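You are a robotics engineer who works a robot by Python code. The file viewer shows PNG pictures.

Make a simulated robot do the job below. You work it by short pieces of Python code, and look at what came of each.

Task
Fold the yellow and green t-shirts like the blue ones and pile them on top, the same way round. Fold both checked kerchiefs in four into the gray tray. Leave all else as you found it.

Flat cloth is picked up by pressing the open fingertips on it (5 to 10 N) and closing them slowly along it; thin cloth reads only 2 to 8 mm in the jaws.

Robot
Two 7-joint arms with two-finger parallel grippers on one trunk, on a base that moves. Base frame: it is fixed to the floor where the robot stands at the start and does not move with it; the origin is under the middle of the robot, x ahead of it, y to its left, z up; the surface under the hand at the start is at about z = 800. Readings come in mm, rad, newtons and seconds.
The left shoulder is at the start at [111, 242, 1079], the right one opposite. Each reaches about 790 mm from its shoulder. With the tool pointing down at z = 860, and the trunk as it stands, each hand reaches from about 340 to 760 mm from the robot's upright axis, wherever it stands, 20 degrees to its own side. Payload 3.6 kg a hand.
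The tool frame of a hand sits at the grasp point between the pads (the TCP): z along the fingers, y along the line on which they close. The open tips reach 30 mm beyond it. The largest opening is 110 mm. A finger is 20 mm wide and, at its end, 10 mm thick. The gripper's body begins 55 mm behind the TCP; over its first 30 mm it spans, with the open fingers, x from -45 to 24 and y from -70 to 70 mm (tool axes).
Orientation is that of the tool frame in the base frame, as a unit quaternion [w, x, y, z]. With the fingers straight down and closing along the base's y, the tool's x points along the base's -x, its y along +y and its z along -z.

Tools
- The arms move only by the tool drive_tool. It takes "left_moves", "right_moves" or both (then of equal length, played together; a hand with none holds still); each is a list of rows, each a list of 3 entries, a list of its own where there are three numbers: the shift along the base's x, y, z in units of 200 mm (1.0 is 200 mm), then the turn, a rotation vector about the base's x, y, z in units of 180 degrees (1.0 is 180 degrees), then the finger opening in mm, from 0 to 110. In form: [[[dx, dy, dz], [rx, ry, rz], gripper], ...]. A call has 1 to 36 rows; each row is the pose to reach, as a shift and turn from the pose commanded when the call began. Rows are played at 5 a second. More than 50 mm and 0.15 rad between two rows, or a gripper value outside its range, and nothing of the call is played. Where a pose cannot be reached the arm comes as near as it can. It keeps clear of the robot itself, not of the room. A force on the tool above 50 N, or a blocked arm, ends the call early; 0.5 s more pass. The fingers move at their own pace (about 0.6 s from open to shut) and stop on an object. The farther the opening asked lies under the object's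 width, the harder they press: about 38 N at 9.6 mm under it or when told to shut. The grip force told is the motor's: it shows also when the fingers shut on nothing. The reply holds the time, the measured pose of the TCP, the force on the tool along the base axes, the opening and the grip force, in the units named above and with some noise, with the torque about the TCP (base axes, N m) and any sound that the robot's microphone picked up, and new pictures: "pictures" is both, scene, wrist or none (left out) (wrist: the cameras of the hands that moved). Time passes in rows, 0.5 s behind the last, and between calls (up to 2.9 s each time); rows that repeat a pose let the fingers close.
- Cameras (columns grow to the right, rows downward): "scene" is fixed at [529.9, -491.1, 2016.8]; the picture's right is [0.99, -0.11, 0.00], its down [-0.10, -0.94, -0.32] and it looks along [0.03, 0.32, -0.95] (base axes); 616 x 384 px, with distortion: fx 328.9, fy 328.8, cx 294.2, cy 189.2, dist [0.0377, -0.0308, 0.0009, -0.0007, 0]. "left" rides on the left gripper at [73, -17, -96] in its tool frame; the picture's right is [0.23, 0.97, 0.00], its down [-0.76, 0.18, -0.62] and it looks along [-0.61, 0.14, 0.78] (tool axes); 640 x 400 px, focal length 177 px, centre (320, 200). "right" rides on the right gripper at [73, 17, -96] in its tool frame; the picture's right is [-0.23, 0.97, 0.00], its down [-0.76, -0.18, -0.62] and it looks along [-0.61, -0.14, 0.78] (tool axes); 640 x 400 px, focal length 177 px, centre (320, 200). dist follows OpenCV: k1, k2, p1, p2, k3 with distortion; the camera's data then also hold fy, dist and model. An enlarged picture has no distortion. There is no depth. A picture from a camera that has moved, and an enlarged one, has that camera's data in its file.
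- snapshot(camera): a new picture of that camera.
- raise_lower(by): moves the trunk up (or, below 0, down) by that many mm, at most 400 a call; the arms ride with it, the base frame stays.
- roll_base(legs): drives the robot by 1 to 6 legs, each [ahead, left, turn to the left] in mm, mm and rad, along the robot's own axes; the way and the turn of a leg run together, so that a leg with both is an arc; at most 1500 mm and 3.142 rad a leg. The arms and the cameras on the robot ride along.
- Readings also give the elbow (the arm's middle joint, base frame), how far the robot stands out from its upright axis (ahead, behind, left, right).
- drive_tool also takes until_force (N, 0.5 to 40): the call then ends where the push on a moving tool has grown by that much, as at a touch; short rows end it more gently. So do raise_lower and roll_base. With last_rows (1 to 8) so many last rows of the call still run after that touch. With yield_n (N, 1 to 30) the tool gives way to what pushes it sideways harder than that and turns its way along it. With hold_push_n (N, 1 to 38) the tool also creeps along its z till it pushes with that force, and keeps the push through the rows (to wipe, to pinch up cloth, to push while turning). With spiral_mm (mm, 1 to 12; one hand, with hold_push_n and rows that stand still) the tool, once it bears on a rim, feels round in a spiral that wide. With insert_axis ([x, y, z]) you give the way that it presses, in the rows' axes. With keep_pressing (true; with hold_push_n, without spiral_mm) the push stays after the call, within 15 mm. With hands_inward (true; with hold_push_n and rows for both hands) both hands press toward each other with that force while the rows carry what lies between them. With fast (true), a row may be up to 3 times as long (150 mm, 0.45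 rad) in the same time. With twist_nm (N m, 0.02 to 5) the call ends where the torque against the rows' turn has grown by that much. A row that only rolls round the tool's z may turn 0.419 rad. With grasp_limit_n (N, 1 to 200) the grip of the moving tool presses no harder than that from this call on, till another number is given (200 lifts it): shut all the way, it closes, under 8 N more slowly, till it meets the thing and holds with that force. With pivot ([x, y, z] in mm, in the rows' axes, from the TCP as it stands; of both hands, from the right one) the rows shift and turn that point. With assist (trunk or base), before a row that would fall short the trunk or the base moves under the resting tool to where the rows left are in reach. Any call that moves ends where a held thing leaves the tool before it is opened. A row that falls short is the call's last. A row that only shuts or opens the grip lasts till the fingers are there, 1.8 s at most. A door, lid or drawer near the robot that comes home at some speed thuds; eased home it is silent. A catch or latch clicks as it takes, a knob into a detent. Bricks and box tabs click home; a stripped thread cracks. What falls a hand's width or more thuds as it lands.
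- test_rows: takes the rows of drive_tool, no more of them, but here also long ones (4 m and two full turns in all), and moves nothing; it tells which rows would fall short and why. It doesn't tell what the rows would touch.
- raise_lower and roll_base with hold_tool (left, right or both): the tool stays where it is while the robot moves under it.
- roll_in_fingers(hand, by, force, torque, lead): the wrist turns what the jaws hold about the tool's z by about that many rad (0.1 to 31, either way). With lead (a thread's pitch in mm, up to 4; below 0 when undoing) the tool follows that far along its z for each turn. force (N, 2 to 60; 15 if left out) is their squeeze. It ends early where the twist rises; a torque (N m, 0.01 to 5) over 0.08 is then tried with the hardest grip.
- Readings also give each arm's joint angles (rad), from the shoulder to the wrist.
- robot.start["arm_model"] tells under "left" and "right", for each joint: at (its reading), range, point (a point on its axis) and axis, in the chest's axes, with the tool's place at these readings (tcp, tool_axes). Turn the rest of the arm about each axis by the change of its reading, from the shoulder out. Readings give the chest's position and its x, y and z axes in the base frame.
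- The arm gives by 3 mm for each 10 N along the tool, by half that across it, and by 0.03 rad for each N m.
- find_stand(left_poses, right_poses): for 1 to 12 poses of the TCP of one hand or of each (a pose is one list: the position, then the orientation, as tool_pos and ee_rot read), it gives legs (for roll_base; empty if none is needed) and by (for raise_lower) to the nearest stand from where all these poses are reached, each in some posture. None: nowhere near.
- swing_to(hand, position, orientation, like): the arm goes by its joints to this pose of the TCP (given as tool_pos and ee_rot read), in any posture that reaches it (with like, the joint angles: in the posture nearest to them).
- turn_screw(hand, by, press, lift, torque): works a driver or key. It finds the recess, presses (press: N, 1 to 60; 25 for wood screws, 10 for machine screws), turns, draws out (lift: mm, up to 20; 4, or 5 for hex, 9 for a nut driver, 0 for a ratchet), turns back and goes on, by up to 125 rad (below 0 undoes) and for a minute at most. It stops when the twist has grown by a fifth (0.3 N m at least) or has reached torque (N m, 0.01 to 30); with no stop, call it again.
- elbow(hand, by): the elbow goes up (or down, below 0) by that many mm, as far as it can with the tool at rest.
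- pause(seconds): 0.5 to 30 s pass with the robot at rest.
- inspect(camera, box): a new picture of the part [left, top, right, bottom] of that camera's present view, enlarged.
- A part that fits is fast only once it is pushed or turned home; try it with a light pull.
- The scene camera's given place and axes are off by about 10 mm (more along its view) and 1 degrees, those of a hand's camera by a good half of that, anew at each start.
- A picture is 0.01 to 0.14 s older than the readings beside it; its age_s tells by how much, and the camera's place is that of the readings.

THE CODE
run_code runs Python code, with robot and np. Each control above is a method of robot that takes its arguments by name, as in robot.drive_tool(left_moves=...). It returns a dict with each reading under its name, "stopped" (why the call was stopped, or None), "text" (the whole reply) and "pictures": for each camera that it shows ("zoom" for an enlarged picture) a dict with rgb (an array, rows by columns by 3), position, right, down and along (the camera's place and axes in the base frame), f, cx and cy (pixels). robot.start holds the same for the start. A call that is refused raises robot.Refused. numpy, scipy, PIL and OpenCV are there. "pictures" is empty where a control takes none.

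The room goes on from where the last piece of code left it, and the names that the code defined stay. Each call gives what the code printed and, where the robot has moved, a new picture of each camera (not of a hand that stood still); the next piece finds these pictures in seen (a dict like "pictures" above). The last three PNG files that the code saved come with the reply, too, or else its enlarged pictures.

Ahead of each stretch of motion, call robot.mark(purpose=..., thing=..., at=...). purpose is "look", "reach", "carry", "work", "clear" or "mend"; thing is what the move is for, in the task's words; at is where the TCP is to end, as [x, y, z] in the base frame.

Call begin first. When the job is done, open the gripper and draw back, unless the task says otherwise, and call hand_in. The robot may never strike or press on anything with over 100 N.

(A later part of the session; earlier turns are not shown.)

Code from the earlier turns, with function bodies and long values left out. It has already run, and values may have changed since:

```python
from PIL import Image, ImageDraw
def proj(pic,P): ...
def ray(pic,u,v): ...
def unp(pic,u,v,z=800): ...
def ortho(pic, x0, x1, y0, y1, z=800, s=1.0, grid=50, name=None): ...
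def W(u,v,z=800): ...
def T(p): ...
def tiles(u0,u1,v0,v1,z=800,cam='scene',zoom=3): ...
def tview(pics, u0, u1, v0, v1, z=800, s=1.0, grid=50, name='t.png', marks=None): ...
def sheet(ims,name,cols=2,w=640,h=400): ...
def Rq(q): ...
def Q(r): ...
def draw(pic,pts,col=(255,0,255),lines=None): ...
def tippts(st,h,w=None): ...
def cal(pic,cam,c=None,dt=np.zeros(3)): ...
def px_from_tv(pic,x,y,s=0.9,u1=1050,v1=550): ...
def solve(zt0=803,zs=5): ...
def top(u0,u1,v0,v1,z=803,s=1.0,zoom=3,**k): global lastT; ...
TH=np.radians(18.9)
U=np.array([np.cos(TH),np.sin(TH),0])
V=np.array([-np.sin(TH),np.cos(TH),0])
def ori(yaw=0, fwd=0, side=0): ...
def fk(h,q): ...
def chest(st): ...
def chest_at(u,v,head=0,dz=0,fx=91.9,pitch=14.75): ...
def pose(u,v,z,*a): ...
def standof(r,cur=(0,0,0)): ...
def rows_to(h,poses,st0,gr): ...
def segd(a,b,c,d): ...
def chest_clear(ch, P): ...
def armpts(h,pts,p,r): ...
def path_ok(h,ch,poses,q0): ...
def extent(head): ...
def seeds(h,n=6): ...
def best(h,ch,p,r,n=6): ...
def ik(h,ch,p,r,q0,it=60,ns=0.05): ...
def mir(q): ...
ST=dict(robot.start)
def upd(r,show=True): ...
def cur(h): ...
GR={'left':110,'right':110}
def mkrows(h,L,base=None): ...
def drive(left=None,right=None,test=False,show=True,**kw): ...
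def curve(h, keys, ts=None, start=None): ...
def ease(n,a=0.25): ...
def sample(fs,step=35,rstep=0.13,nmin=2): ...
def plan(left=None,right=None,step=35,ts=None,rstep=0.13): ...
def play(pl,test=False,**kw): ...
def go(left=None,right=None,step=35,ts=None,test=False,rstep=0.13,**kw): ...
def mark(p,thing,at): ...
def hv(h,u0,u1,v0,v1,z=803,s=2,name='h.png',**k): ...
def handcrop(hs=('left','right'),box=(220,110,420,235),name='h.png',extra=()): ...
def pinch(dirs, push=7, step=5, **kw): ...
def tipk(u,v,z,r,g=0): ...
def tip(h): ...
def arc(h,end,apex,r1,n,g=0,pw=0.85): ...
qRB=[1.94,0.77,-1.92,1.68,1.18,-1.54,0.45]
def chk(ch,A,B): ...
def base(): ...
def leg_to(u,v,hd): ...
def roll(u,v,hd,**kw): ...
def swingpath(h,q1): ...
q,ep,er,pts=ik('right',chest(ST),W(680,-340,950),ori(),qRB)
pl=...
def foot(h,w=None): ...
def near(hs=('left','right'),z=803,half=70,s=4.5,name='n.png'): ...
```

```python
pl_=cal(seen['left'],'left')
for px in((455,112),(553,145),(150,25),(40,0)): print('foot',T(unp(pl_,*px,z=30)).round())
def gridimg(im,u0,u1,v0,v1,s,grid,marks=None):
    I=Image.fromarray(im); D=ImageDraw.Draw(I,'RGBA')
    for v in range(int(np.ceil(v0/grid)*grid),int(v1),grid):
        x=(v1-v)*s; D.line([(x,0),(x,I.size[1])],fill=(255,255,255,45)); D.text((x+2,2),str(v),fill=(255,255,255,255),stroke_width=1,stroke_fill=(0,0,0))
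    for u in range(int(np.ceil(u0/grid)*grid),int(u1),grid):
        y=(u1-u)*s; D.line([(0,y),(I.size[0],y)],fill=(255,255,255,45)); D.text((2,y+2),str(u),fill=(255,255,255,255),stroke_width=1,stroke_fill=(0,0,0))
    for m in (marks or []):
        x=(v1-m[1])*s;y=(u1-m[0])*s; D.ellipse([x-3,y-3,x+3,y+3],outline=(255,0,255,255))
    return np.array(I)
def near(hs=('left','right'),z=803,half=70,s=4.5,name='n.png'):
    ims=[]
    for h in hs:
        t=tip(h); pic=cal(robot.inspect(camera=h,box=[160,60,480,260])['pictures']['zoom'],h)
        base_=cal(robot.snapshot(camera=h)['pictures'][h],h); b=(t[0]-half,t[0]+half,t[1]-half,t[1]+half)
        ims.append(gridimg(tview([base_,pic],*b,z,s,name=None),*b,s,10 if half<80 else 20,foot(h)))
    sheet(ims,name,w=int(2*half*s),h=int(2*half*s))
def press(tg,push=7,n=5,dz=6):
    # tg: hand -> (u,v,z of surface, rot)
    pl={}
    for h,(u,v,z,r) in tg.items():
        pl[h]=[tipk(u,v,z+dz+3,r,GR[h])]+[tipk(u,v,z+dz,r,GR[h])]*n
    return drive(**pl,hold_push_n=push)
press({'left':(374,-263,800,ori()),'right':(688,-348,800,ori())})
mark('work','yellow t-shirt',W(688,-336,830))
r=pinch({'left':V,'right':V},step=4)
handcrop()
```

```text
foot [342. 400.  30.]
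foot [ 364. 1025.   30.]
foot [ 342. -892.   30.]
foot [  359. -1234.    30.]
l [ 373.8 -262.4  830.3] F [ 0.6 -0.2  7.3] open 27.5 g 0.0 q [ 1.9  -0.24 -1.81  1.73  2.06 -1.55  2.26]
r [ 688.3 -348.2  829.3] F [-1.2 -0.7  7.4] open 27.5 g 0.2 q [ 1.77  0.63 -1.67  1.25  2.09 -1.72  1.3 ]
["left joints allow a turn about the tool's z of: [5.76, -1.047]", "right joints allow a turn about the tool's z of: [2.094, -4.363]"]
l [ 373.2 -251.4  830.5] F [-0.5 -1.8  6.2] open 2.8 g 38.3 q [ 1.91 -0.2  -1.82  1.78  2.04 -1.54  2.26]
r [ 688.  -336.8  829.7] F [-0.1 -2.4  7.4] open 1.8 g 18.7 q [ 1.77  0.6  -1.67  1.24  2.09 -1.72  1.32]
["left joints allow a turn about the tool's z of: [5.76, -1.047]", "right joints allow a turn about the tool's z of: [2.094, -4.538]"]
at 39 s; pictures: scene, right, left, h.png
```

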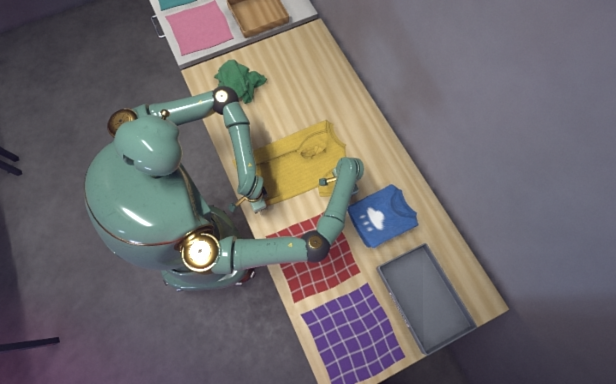

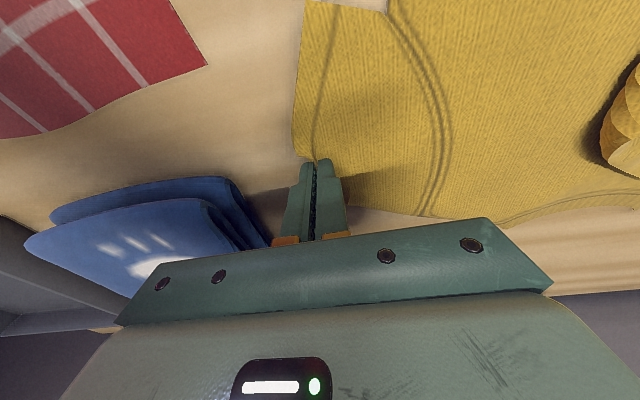

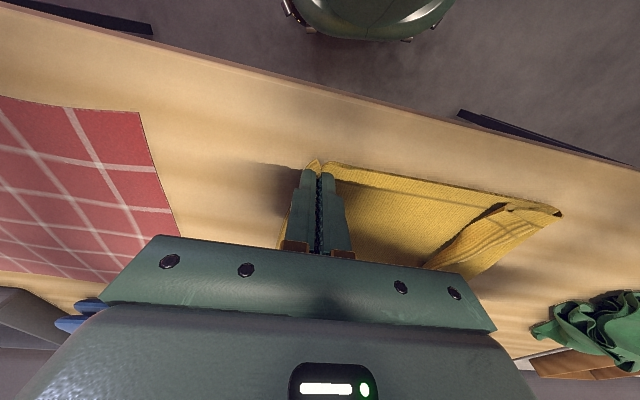

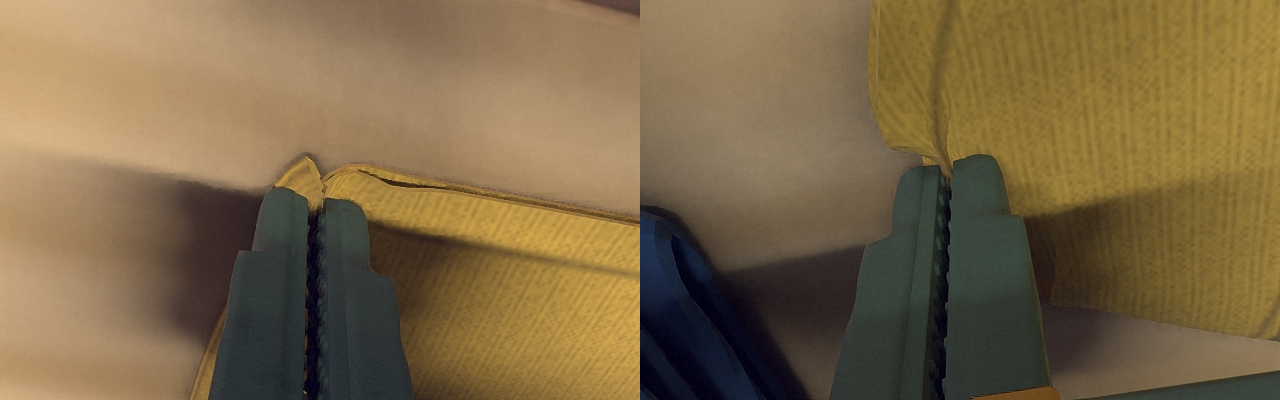

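```python
pl={'right':arc('right',(688,-76,826),95,ori(0,18,-22),20),'left':arc('left',(374,-169,822),36,ori(0,0,-42),20)}
r=play(pl,test=True)
if 'every row' in r['text']:
    mark('work','yellow t-shirt',pl['right'][-1][0]); r=play(pl)
top(300,850,-420,200,s=1.5,name='a.png'); handcrop(box=(160,70,480,270))
```

```text
test: right hand would fall short: row 18, 19, 20 (row 18: joint 2 at its end (1 is at the shoulder); short by 17.0 mm and 0.017 rad; the last pose is in reach with the trunk moved by -100.0 mm; with assist the robot looks for a place from which the rows are in reach)
at 39 s; pictures: scene, a.png, h.png
```

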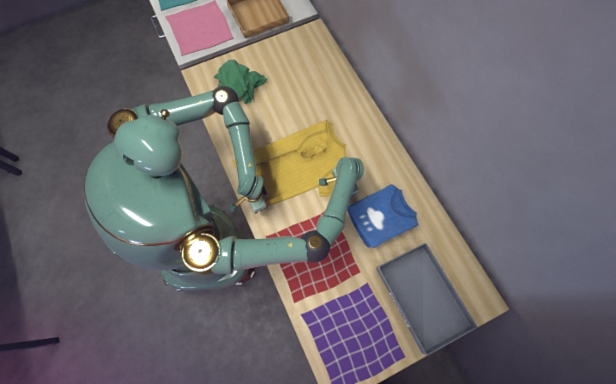

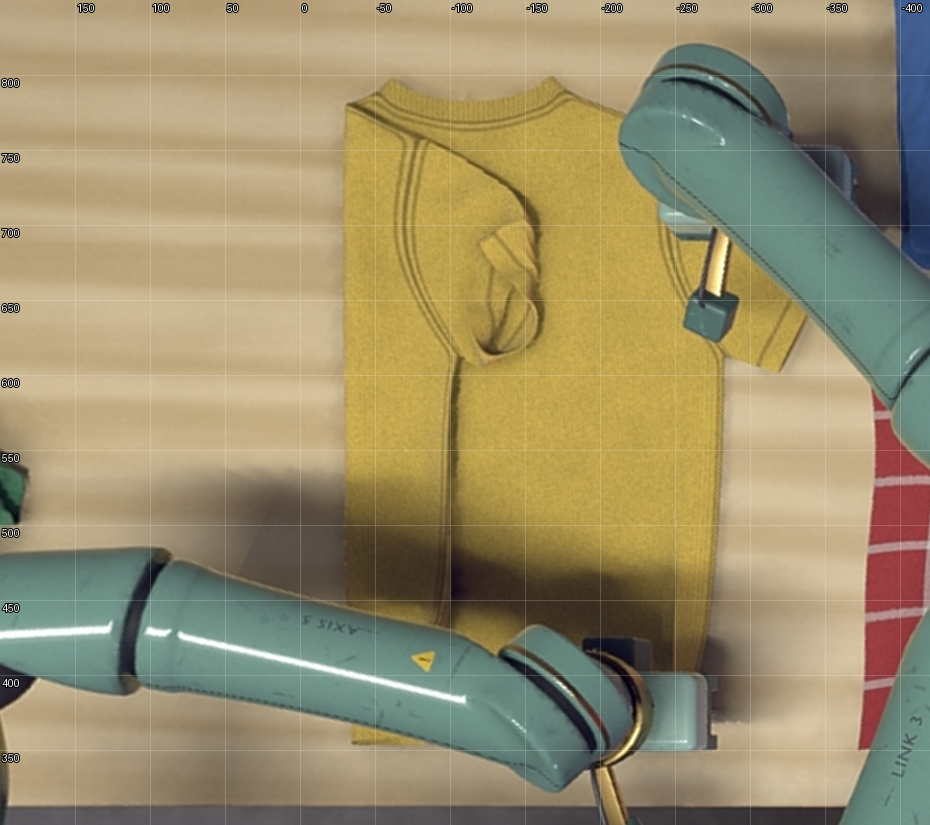

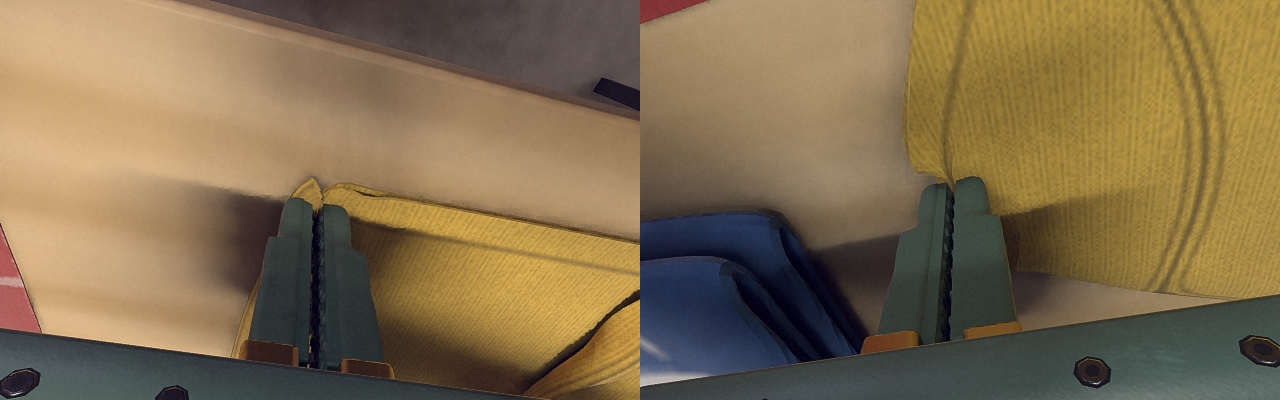

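```python
pl={'right':arc('right',(688,-78,826),95,ori(0,20,-8),20),'left':arc('left',(374,-169,822),36,ori(0,0,-42),20)}
r=play(pl,test=True)
if 'every row' in r['text']:
    mark('work','yellow t-shirt',pl['right'][-1][0]); r=play(pl)
top(300,850,-420,200,s=1.5,name='a.png'); handcrop(box=(160,70,480,270))
```

```text
test: every row is in reach
l [ 375.  -148.2  842.4] F [ 0.3 -0.1  0.2] open 2.5 g 37.9 q [ 1.49  0.61 -1.58  2.28  1.55 -1.01  1.77]
r [678.3 -73.1 850.3] F [-0.5 -0.2 -0.2] open 1.8 g 18.0 q [ 1.82 -0.13 -1.78  0.85  1.84 -1.68  1.7 ]
["left joints allow a turn about the tool's z of: [4.712, -1.222]", "right joints allow a turn about the tool's z of: [1.396, -4.712]"]
at 43 s; pictures: scene, right, left, a.png, h.png
```

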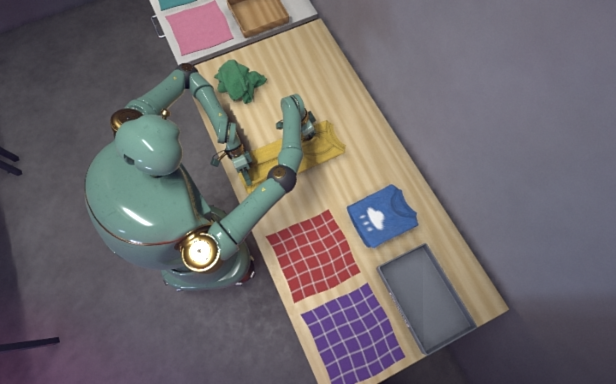

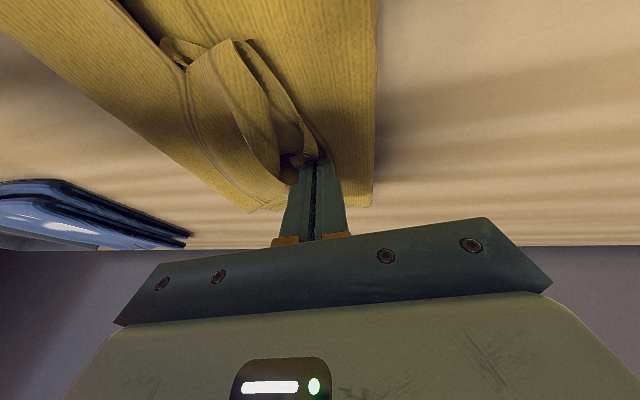

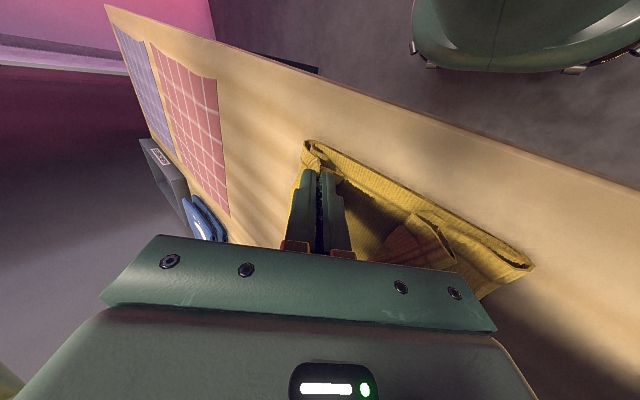

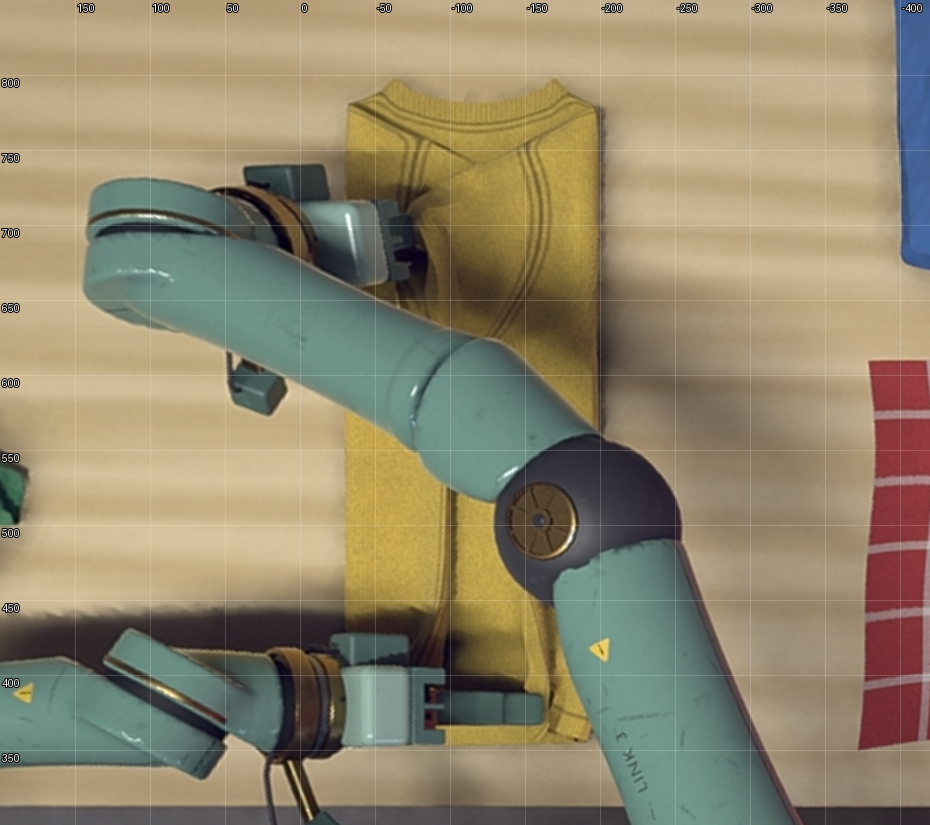

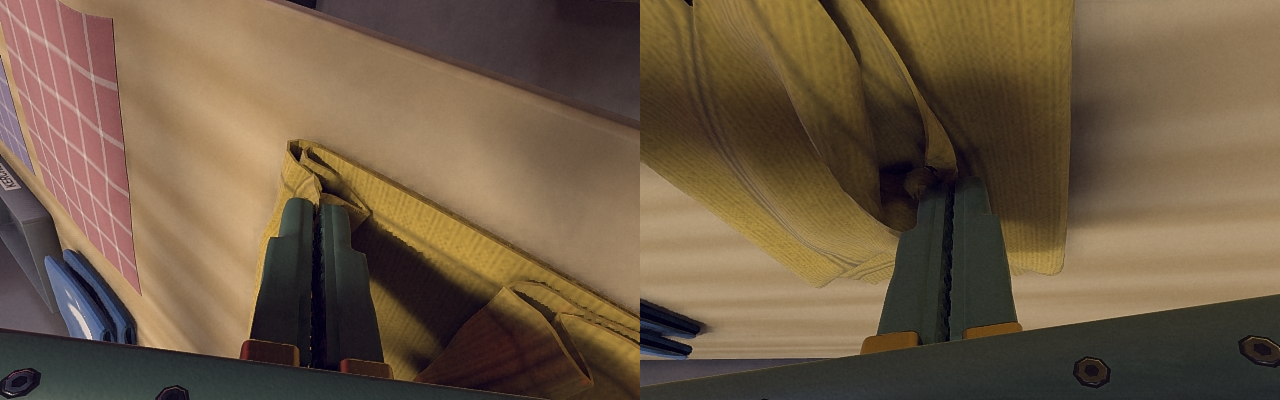

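```python
mark('clear','yellow t-shirt',W(640,-120,930))
pl=plan(left=[tipk(374,-168,826,ori(0,0,-42),22),tipk(376,-145,850,ori(0,0,-36),30),tipk(420,-40,920,ori(0,0,-10),30)],
        right=[tipk(688,-77,828,ori(0,20,-8),22),tipk(682,-66,865,ori(0,20,-6),30),tipk(660,-250,930,ori(0,10,0),30)],ts=[.2,.42,1],step=30)
r=play(pl)
top(300,850,-420,200,s=1.5,name='a.png'); 
```

```text
l [420.1 -35.  948.9] F [-0.1 -0.4  0.1] open 30.0 g 0.1 q [ 2.08  0.65 -1.64  2.18  2.3  -1.61  1.84]
r [ 654.9 -249.7  959.4] F [-0.2 -0.2 -0.4] open 30.2 g 0.1 q [ 2.05  0.53 -1.68  1.5   2.17 -1.82  1.69]
["left joints allow a turn about the tool's z of: [5.585, -2.094]", "right joints allow a turn about the tool's z of: [1.745, -5.236]"]
at 48 s; pictures: scene, right, left, a.png
```

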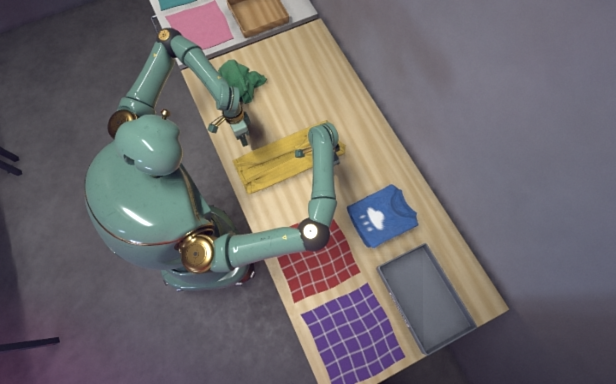

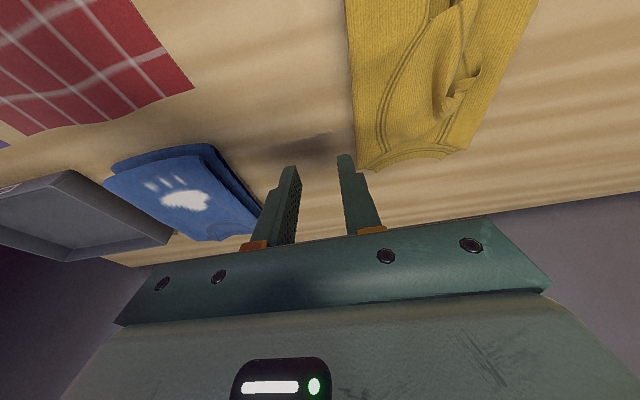

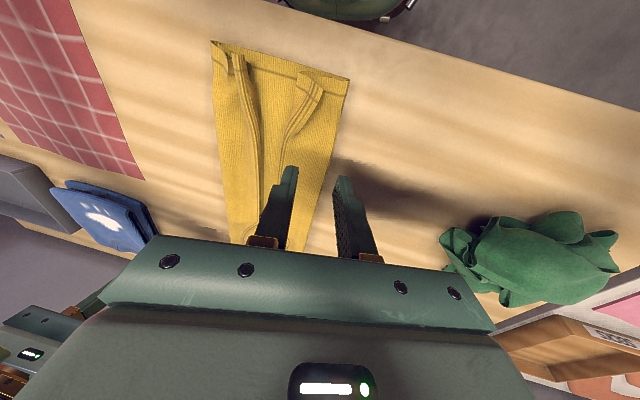

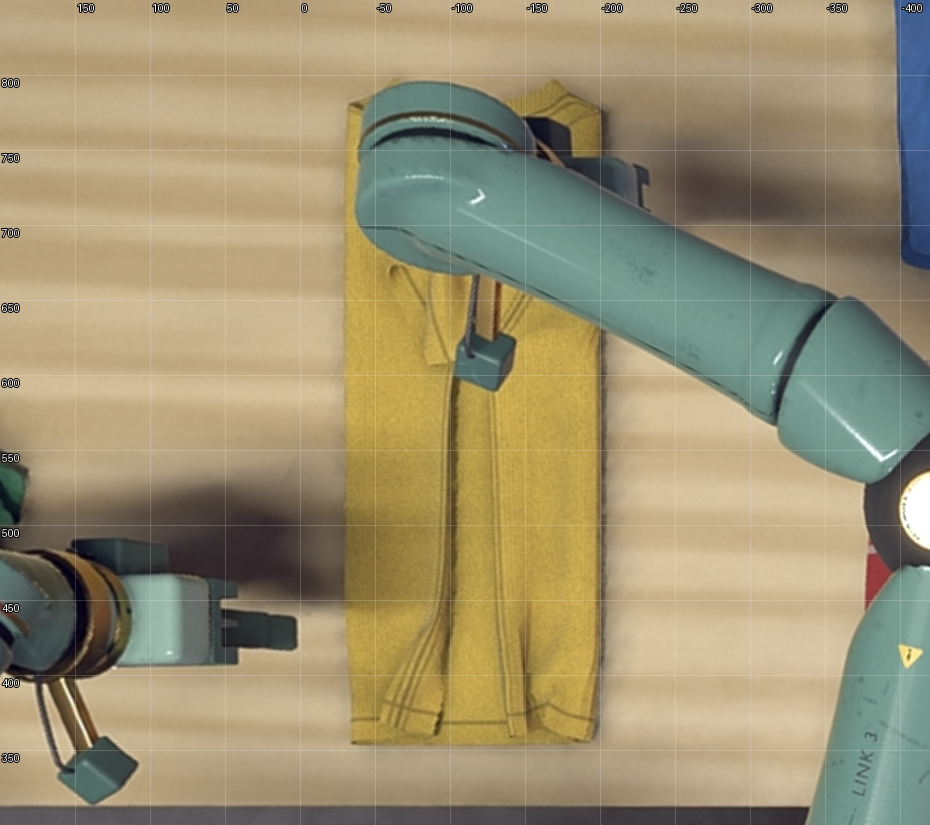

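```python
z1=robot.inspect(camera='left',box=[190,20,370,132])['pictures']['zoom']
z2=robot.inspect(camera='right',box=[310,0,600,181])['pictures']['zoom']
sheet([z1,z2],'b.png',w=800,h=500)
hv('right',560,840,-260,20,z=806,s=3,name='a.png',grid=20);
```

```text
at 48 s; pictures: b.png, a.png
```

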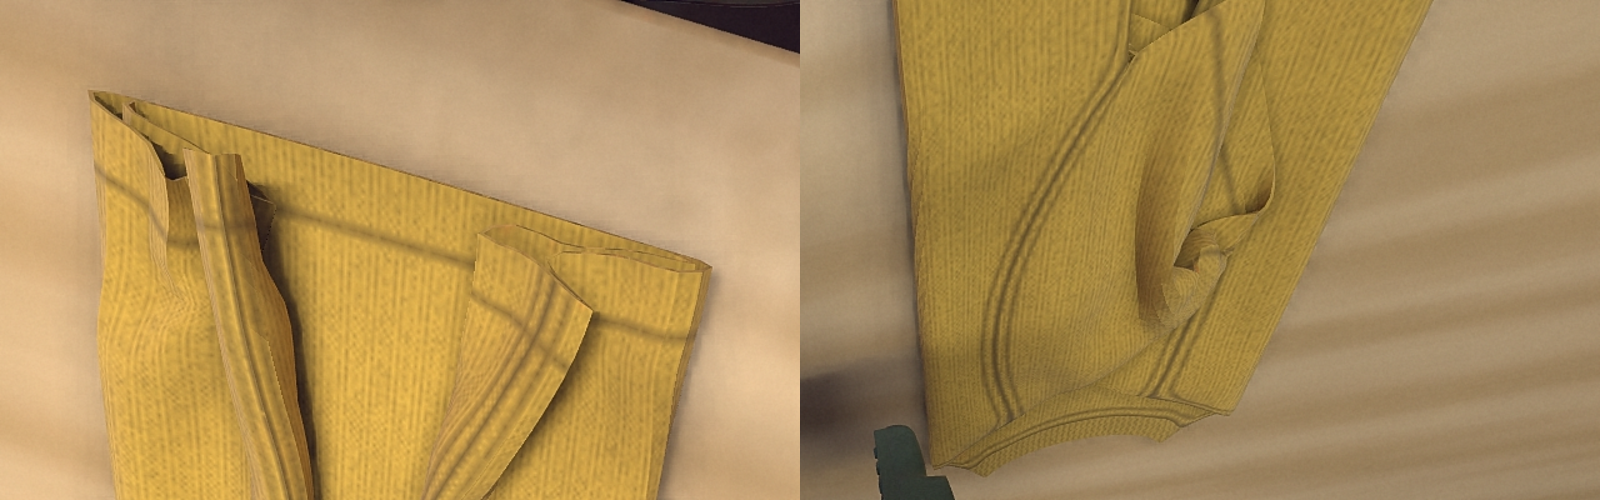

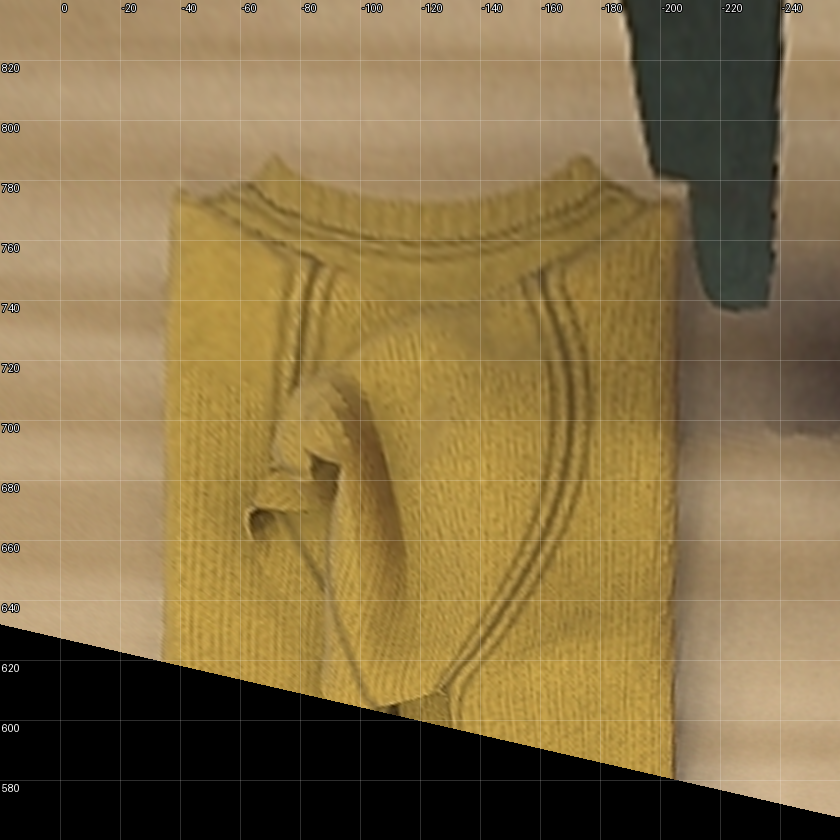

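```python
oL=ori(-90,0,-7); oR=ori(90,0,7)
pl=plan(left=[tipk(385,-30,870,oL,32),tipk(379,-49,822,oL,32)],right=[tipk(400,-205,875,oR,32),tipk(379,-181,822,oR,32)],ts=[.82,1])
r=play(pl,test=True)
if 'every row' in r['text']:
    mark('reach','yellow t-shirt',pl['left'][-1][0]); r=play(pl); near(z=805)
```

```text
test: every row is in reach
l [378.5 -45.6 852.3] F [ 0.3 -0.2  0.3] open 30.0 g 0.0 q [ 1.62  0.61 -1.51  2.32  2.   -1.85  0.57]
r [ 378.7 -184.5  852.6] F [-0.3 -0.2 -0.1] open 30.2 g 0.0 q [ 1.7   0.48 -1.6   2.35  1.92 -1.78  1.  ]
["left joints allow a turn about the tool's z of: [4.014, -2.618]", "right joints allow a turn about the tool's z of: [2.094, -4.538]"]
at 52 s; pictures: scene, right, left, n.png
```

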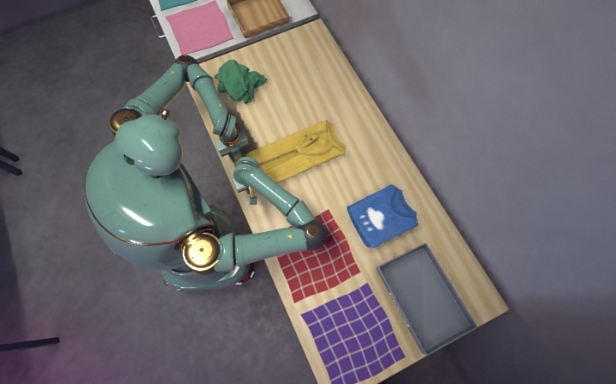

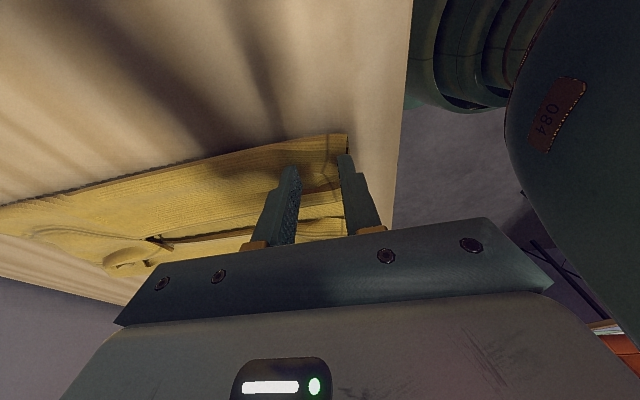

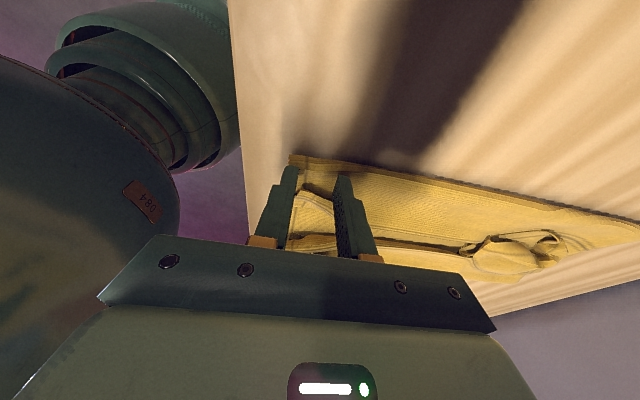

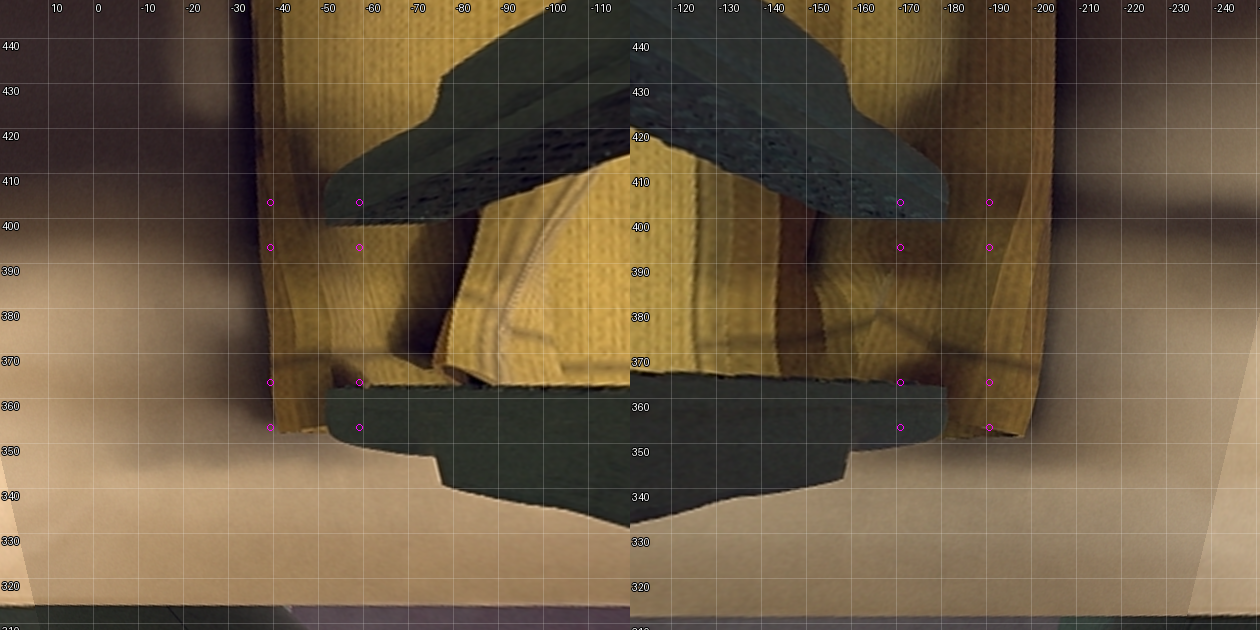

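```python
GR['left']=GR['right']=35
press({'left':(377,-52,803,oL),'right':(377,-186,803,oR)},push=8)
mark('work','yellow t-shirt',W(393,-48,833))
r=pinch({'left':U,'right':U},step=4,push=8)
handcrop()
```

```text
l [376.8 -48.9 833.2] F [0.  0.4 8.5] open 35.0 g 0.0 q [ 1.56  0.6  -1.52  2.31  1.92 -1.83  0.56]
r [ 377.1 -189.3  833.3] F [-0.4 -0.7  7.3] open 35.2 g 0.1 q [ 1.65  0.5  -1.63  2.35  1.86 -1.77  0.98]
["left joints allow a turn about the tool's z of: [4.014, -2.618]", "right joints allow a turn about the tool's z of: [2.094, -4.363]"]
l [391.5 -49.3 832.4] F [-1.9  1.3  9.1] open 2.2 g 19.4 q [ 1.56  0.59 -1.51  2.25  1.93 -1.83  0.5 ]
r [ 390.9 -189.   833.1] F [-2.1  0.4  8.6] open 3.2 g 37.9 q [ 1.64  0.51 -1.62  2.31  1.86 -1.76  0.92]
["left joints allow a turn about the tool's z of: [4.014, -2.618]", "right joints allow a turn about the tool's z of: [2.094, -4.363]"]
at 55 s; pictures: scene, right, left, h.png
```

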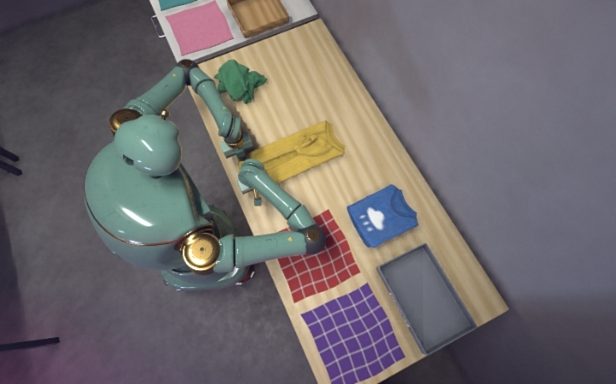

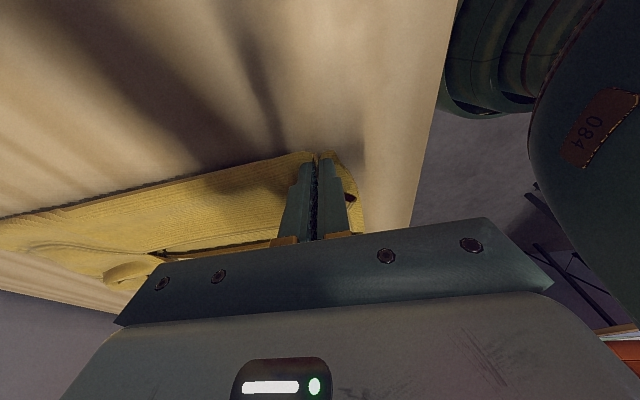

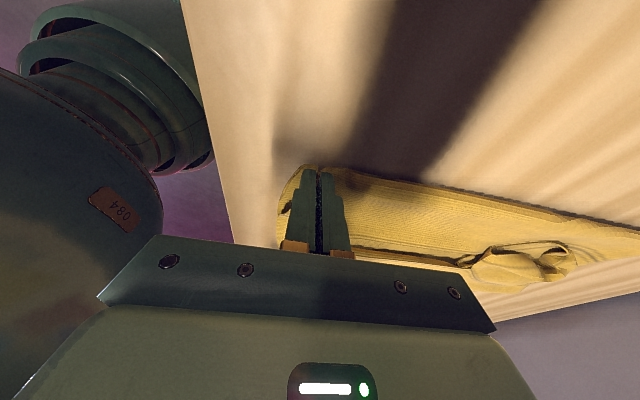

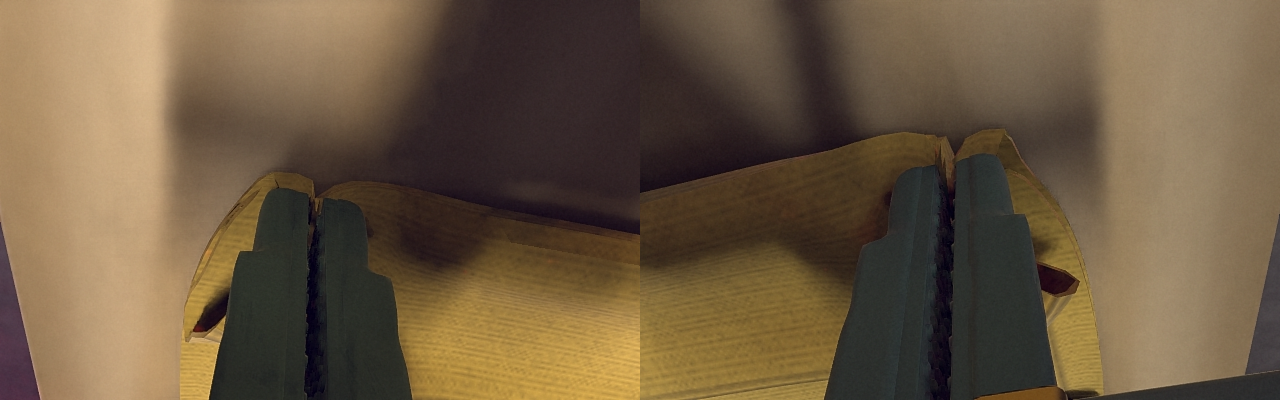

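```python
pl=plan(left=[tipk(392,-51,880,oL),tipk(400,-50,985,oL)],right=[tipk(392,-186,880,oR),tipk(400,-187,985,oR)],step=22)
r=play(pl,test=True)
if 'every row' in r['text']:
    mark('work','yellow t-shirt',pl['left'][-1][0]); r=play(pl)
top(300,850,-420,200,s=1.5,name='a.png');
```

```text
test: every row is in reach
l [ 400.8  -46.2 1012. ] F [ 0.3 -0.2 -0.1] open 2.2 g 19.4 q [ 2.05  0.58 -1.37  2.16  2.55 -1.96  0.56]
r [ 401.8 -190.5 1011.5] F [-0.  -0.1 -0.3] open 3.2 g 37.8 q [ 2.12  0.52 -1.42  2.21  2.51 -1.87  0.9 ]
["left joints allow a turn about the tool's z of: [4.014, -3.316]", "right joints allow a turn about the tool's z of: [2.967, -4.538]"]
at 58 s; pictures: scene, right, left, a.png
```

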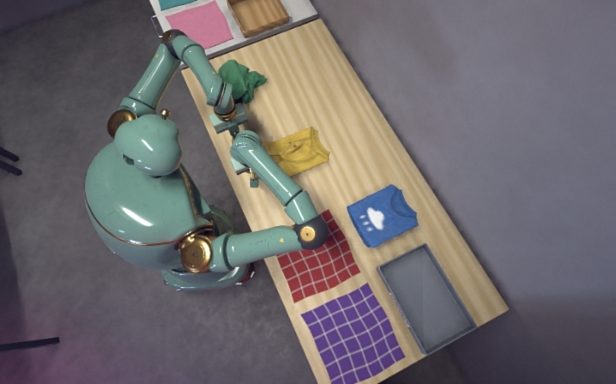

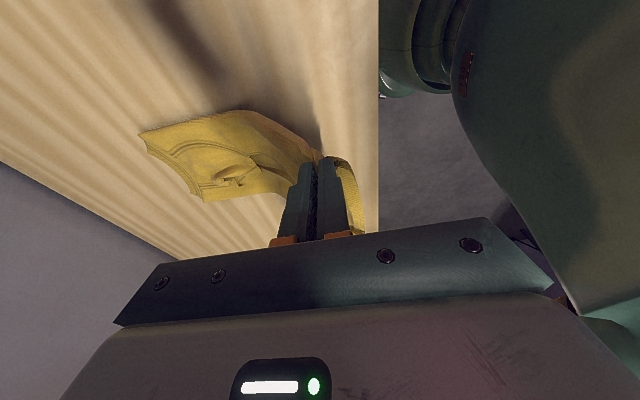

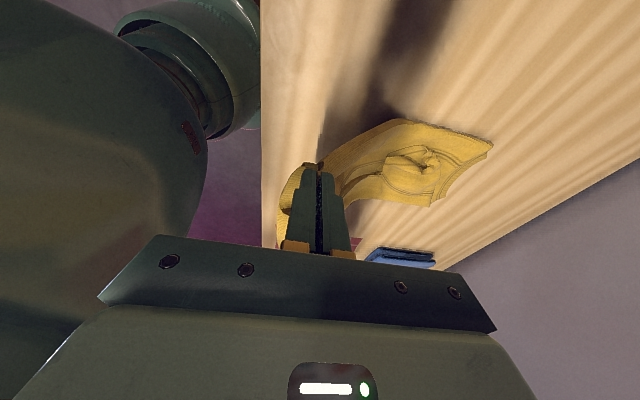

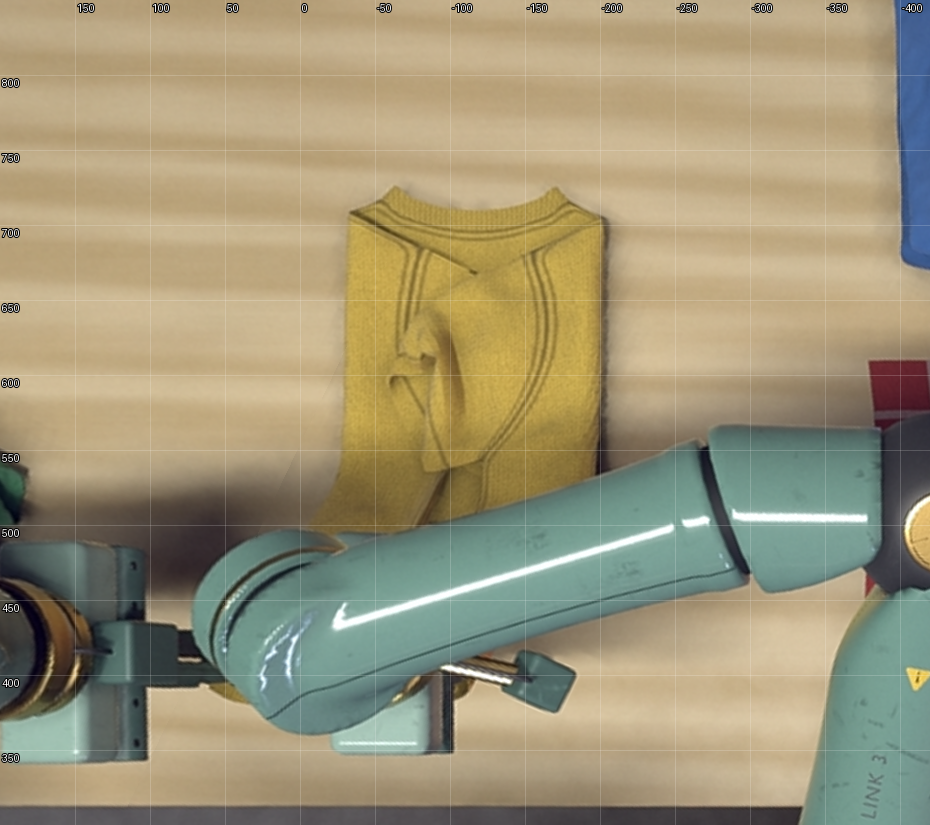

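```python
eL=ori(-90,4,-7); eR=ori(90,4,7)
ks=[(500,972),(590,935),(650,872),(672,826)]
pl=plan(left=[tipk(u,-49,z,oL if u<600 else eL) for u,z in ks],right=[tipk(u,-187,z,oR if u<600 else eR) for u,z in ks],step=22)
r=play(pl,test=True)
if 'every row' in r['text']:
    mark('work','yellow t-shirt',pl['left'][-1][0]); r=play(pl)
top(300,850,-420,200,s=1.5,name='a.png'); handcrop(box=(100,40,540,315))
```

```text
test: every row is in reach
l [670.1 -45.9 854.7] F [-0.2 -0.5  0.5] open 2.2 g 19.2 q [ 1.64  0.1  -1.28  0.91  1.91 -1.87 -0.36]
r [ 669.9 -190.9  855.9] F [-0.7  0.2  0.2] open 3.2 g 37.9 q [ 1.63  0.36 -1.35  1.25  1.93 -1.83  0.02]
["left joints allow a turn about the tool's z of: [2.618, -3.491]", "right joints allow a turn about the tool's z of: [3.142, -3.142]"]
at 62 s; pictures: scene, right, left, a.png, h.png
```

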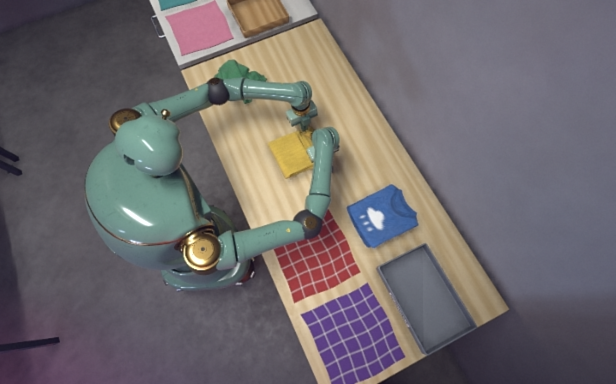

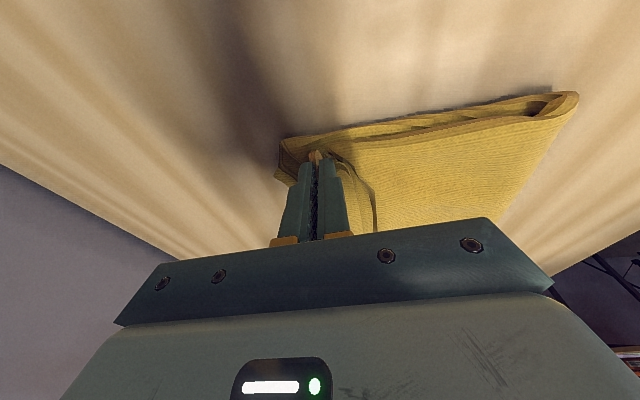

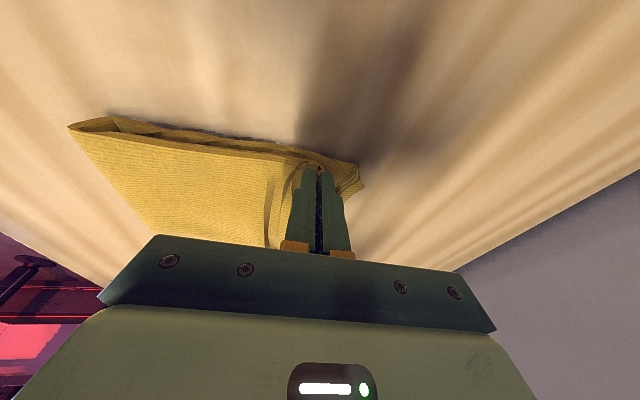

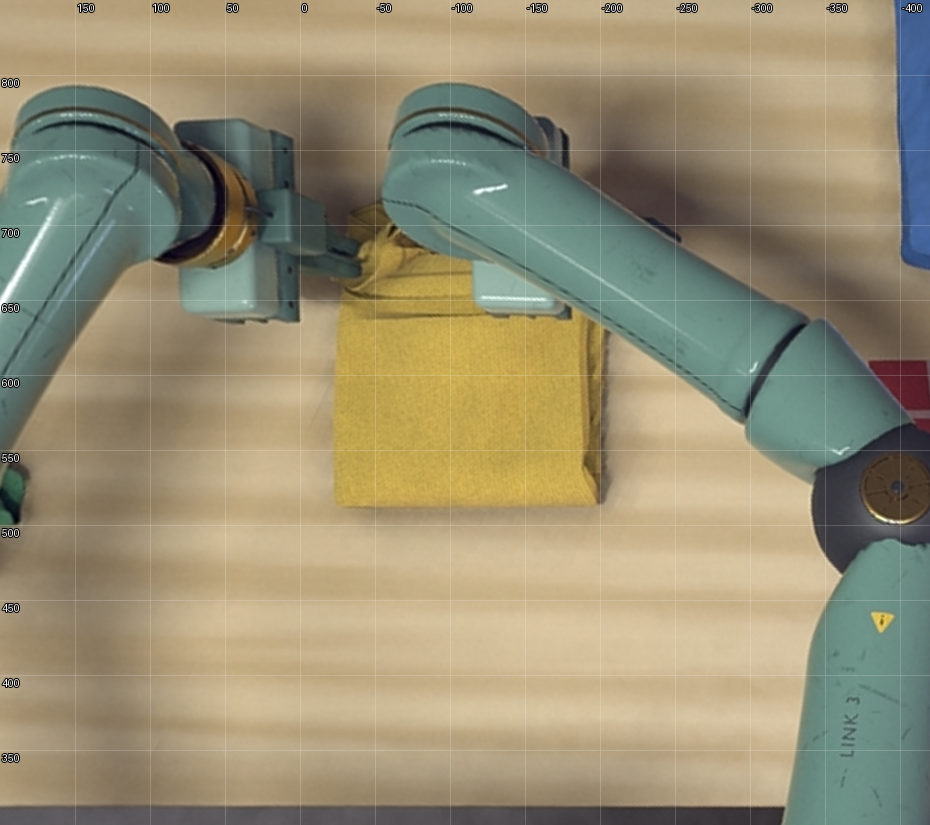

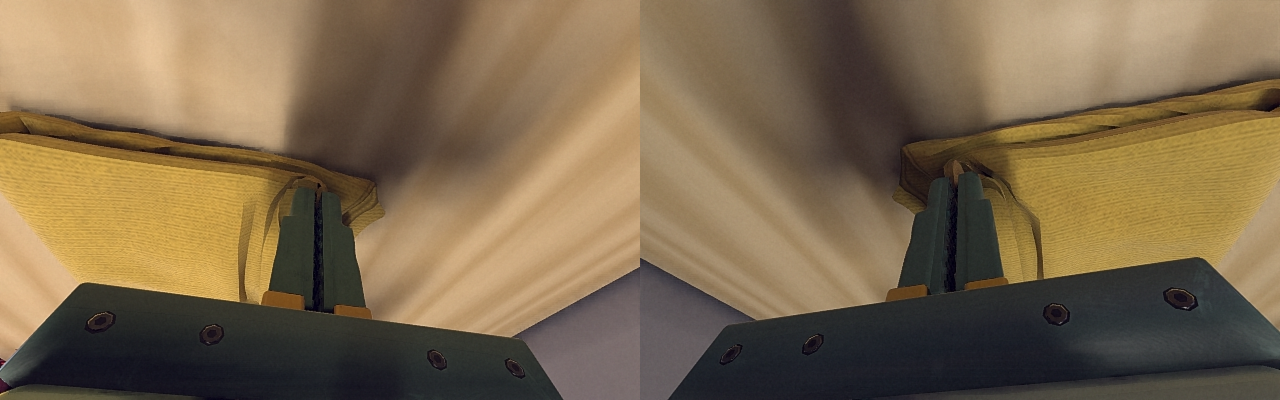

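```python
pl=plan(left=[tipk(676,-49,828,eL,24),tipk(680,-49,862,eL,36),tipk(590,-49,868,oL,42),tipk(526,-50,838,oL,42)],
        right=[tipk(676,-187,828,eR,24),tipk(680,-187,862,eR,36),tipk(590,-186,868,oR,42),tipk(526,-185,838,oR,42)],ts=[.17,.38,.7,1],step=28)
mark('reach','yellow t-shirt',pl['left'][-1][0]); r=play(pl)
near(z=810); top(300,850,-420,200,s=1.5,name='a.png');
```

```text
l [526.5 -45.6 868.6] F [0.3 0.1 0.5] open 41.2 g 0.1 q [ 1.61  0.44 -1.37  1.73  2.08 -1.94  0.18]
r [ 525.4 -188.8  867.4] F [-0.2 -0.2  0.2] open 42.2 g 0.0 q [ 1.65  0.53 -1.43  1.88  2.04 -1.87  0.52]
["left joints allow a turn about the tool's z of: [3.665, -3.665]", "right joints allow a turn about the tool's z of: [3.142, -4.014]"]
at 66 s; pictures: scene, right, left, n.png, a.png
```

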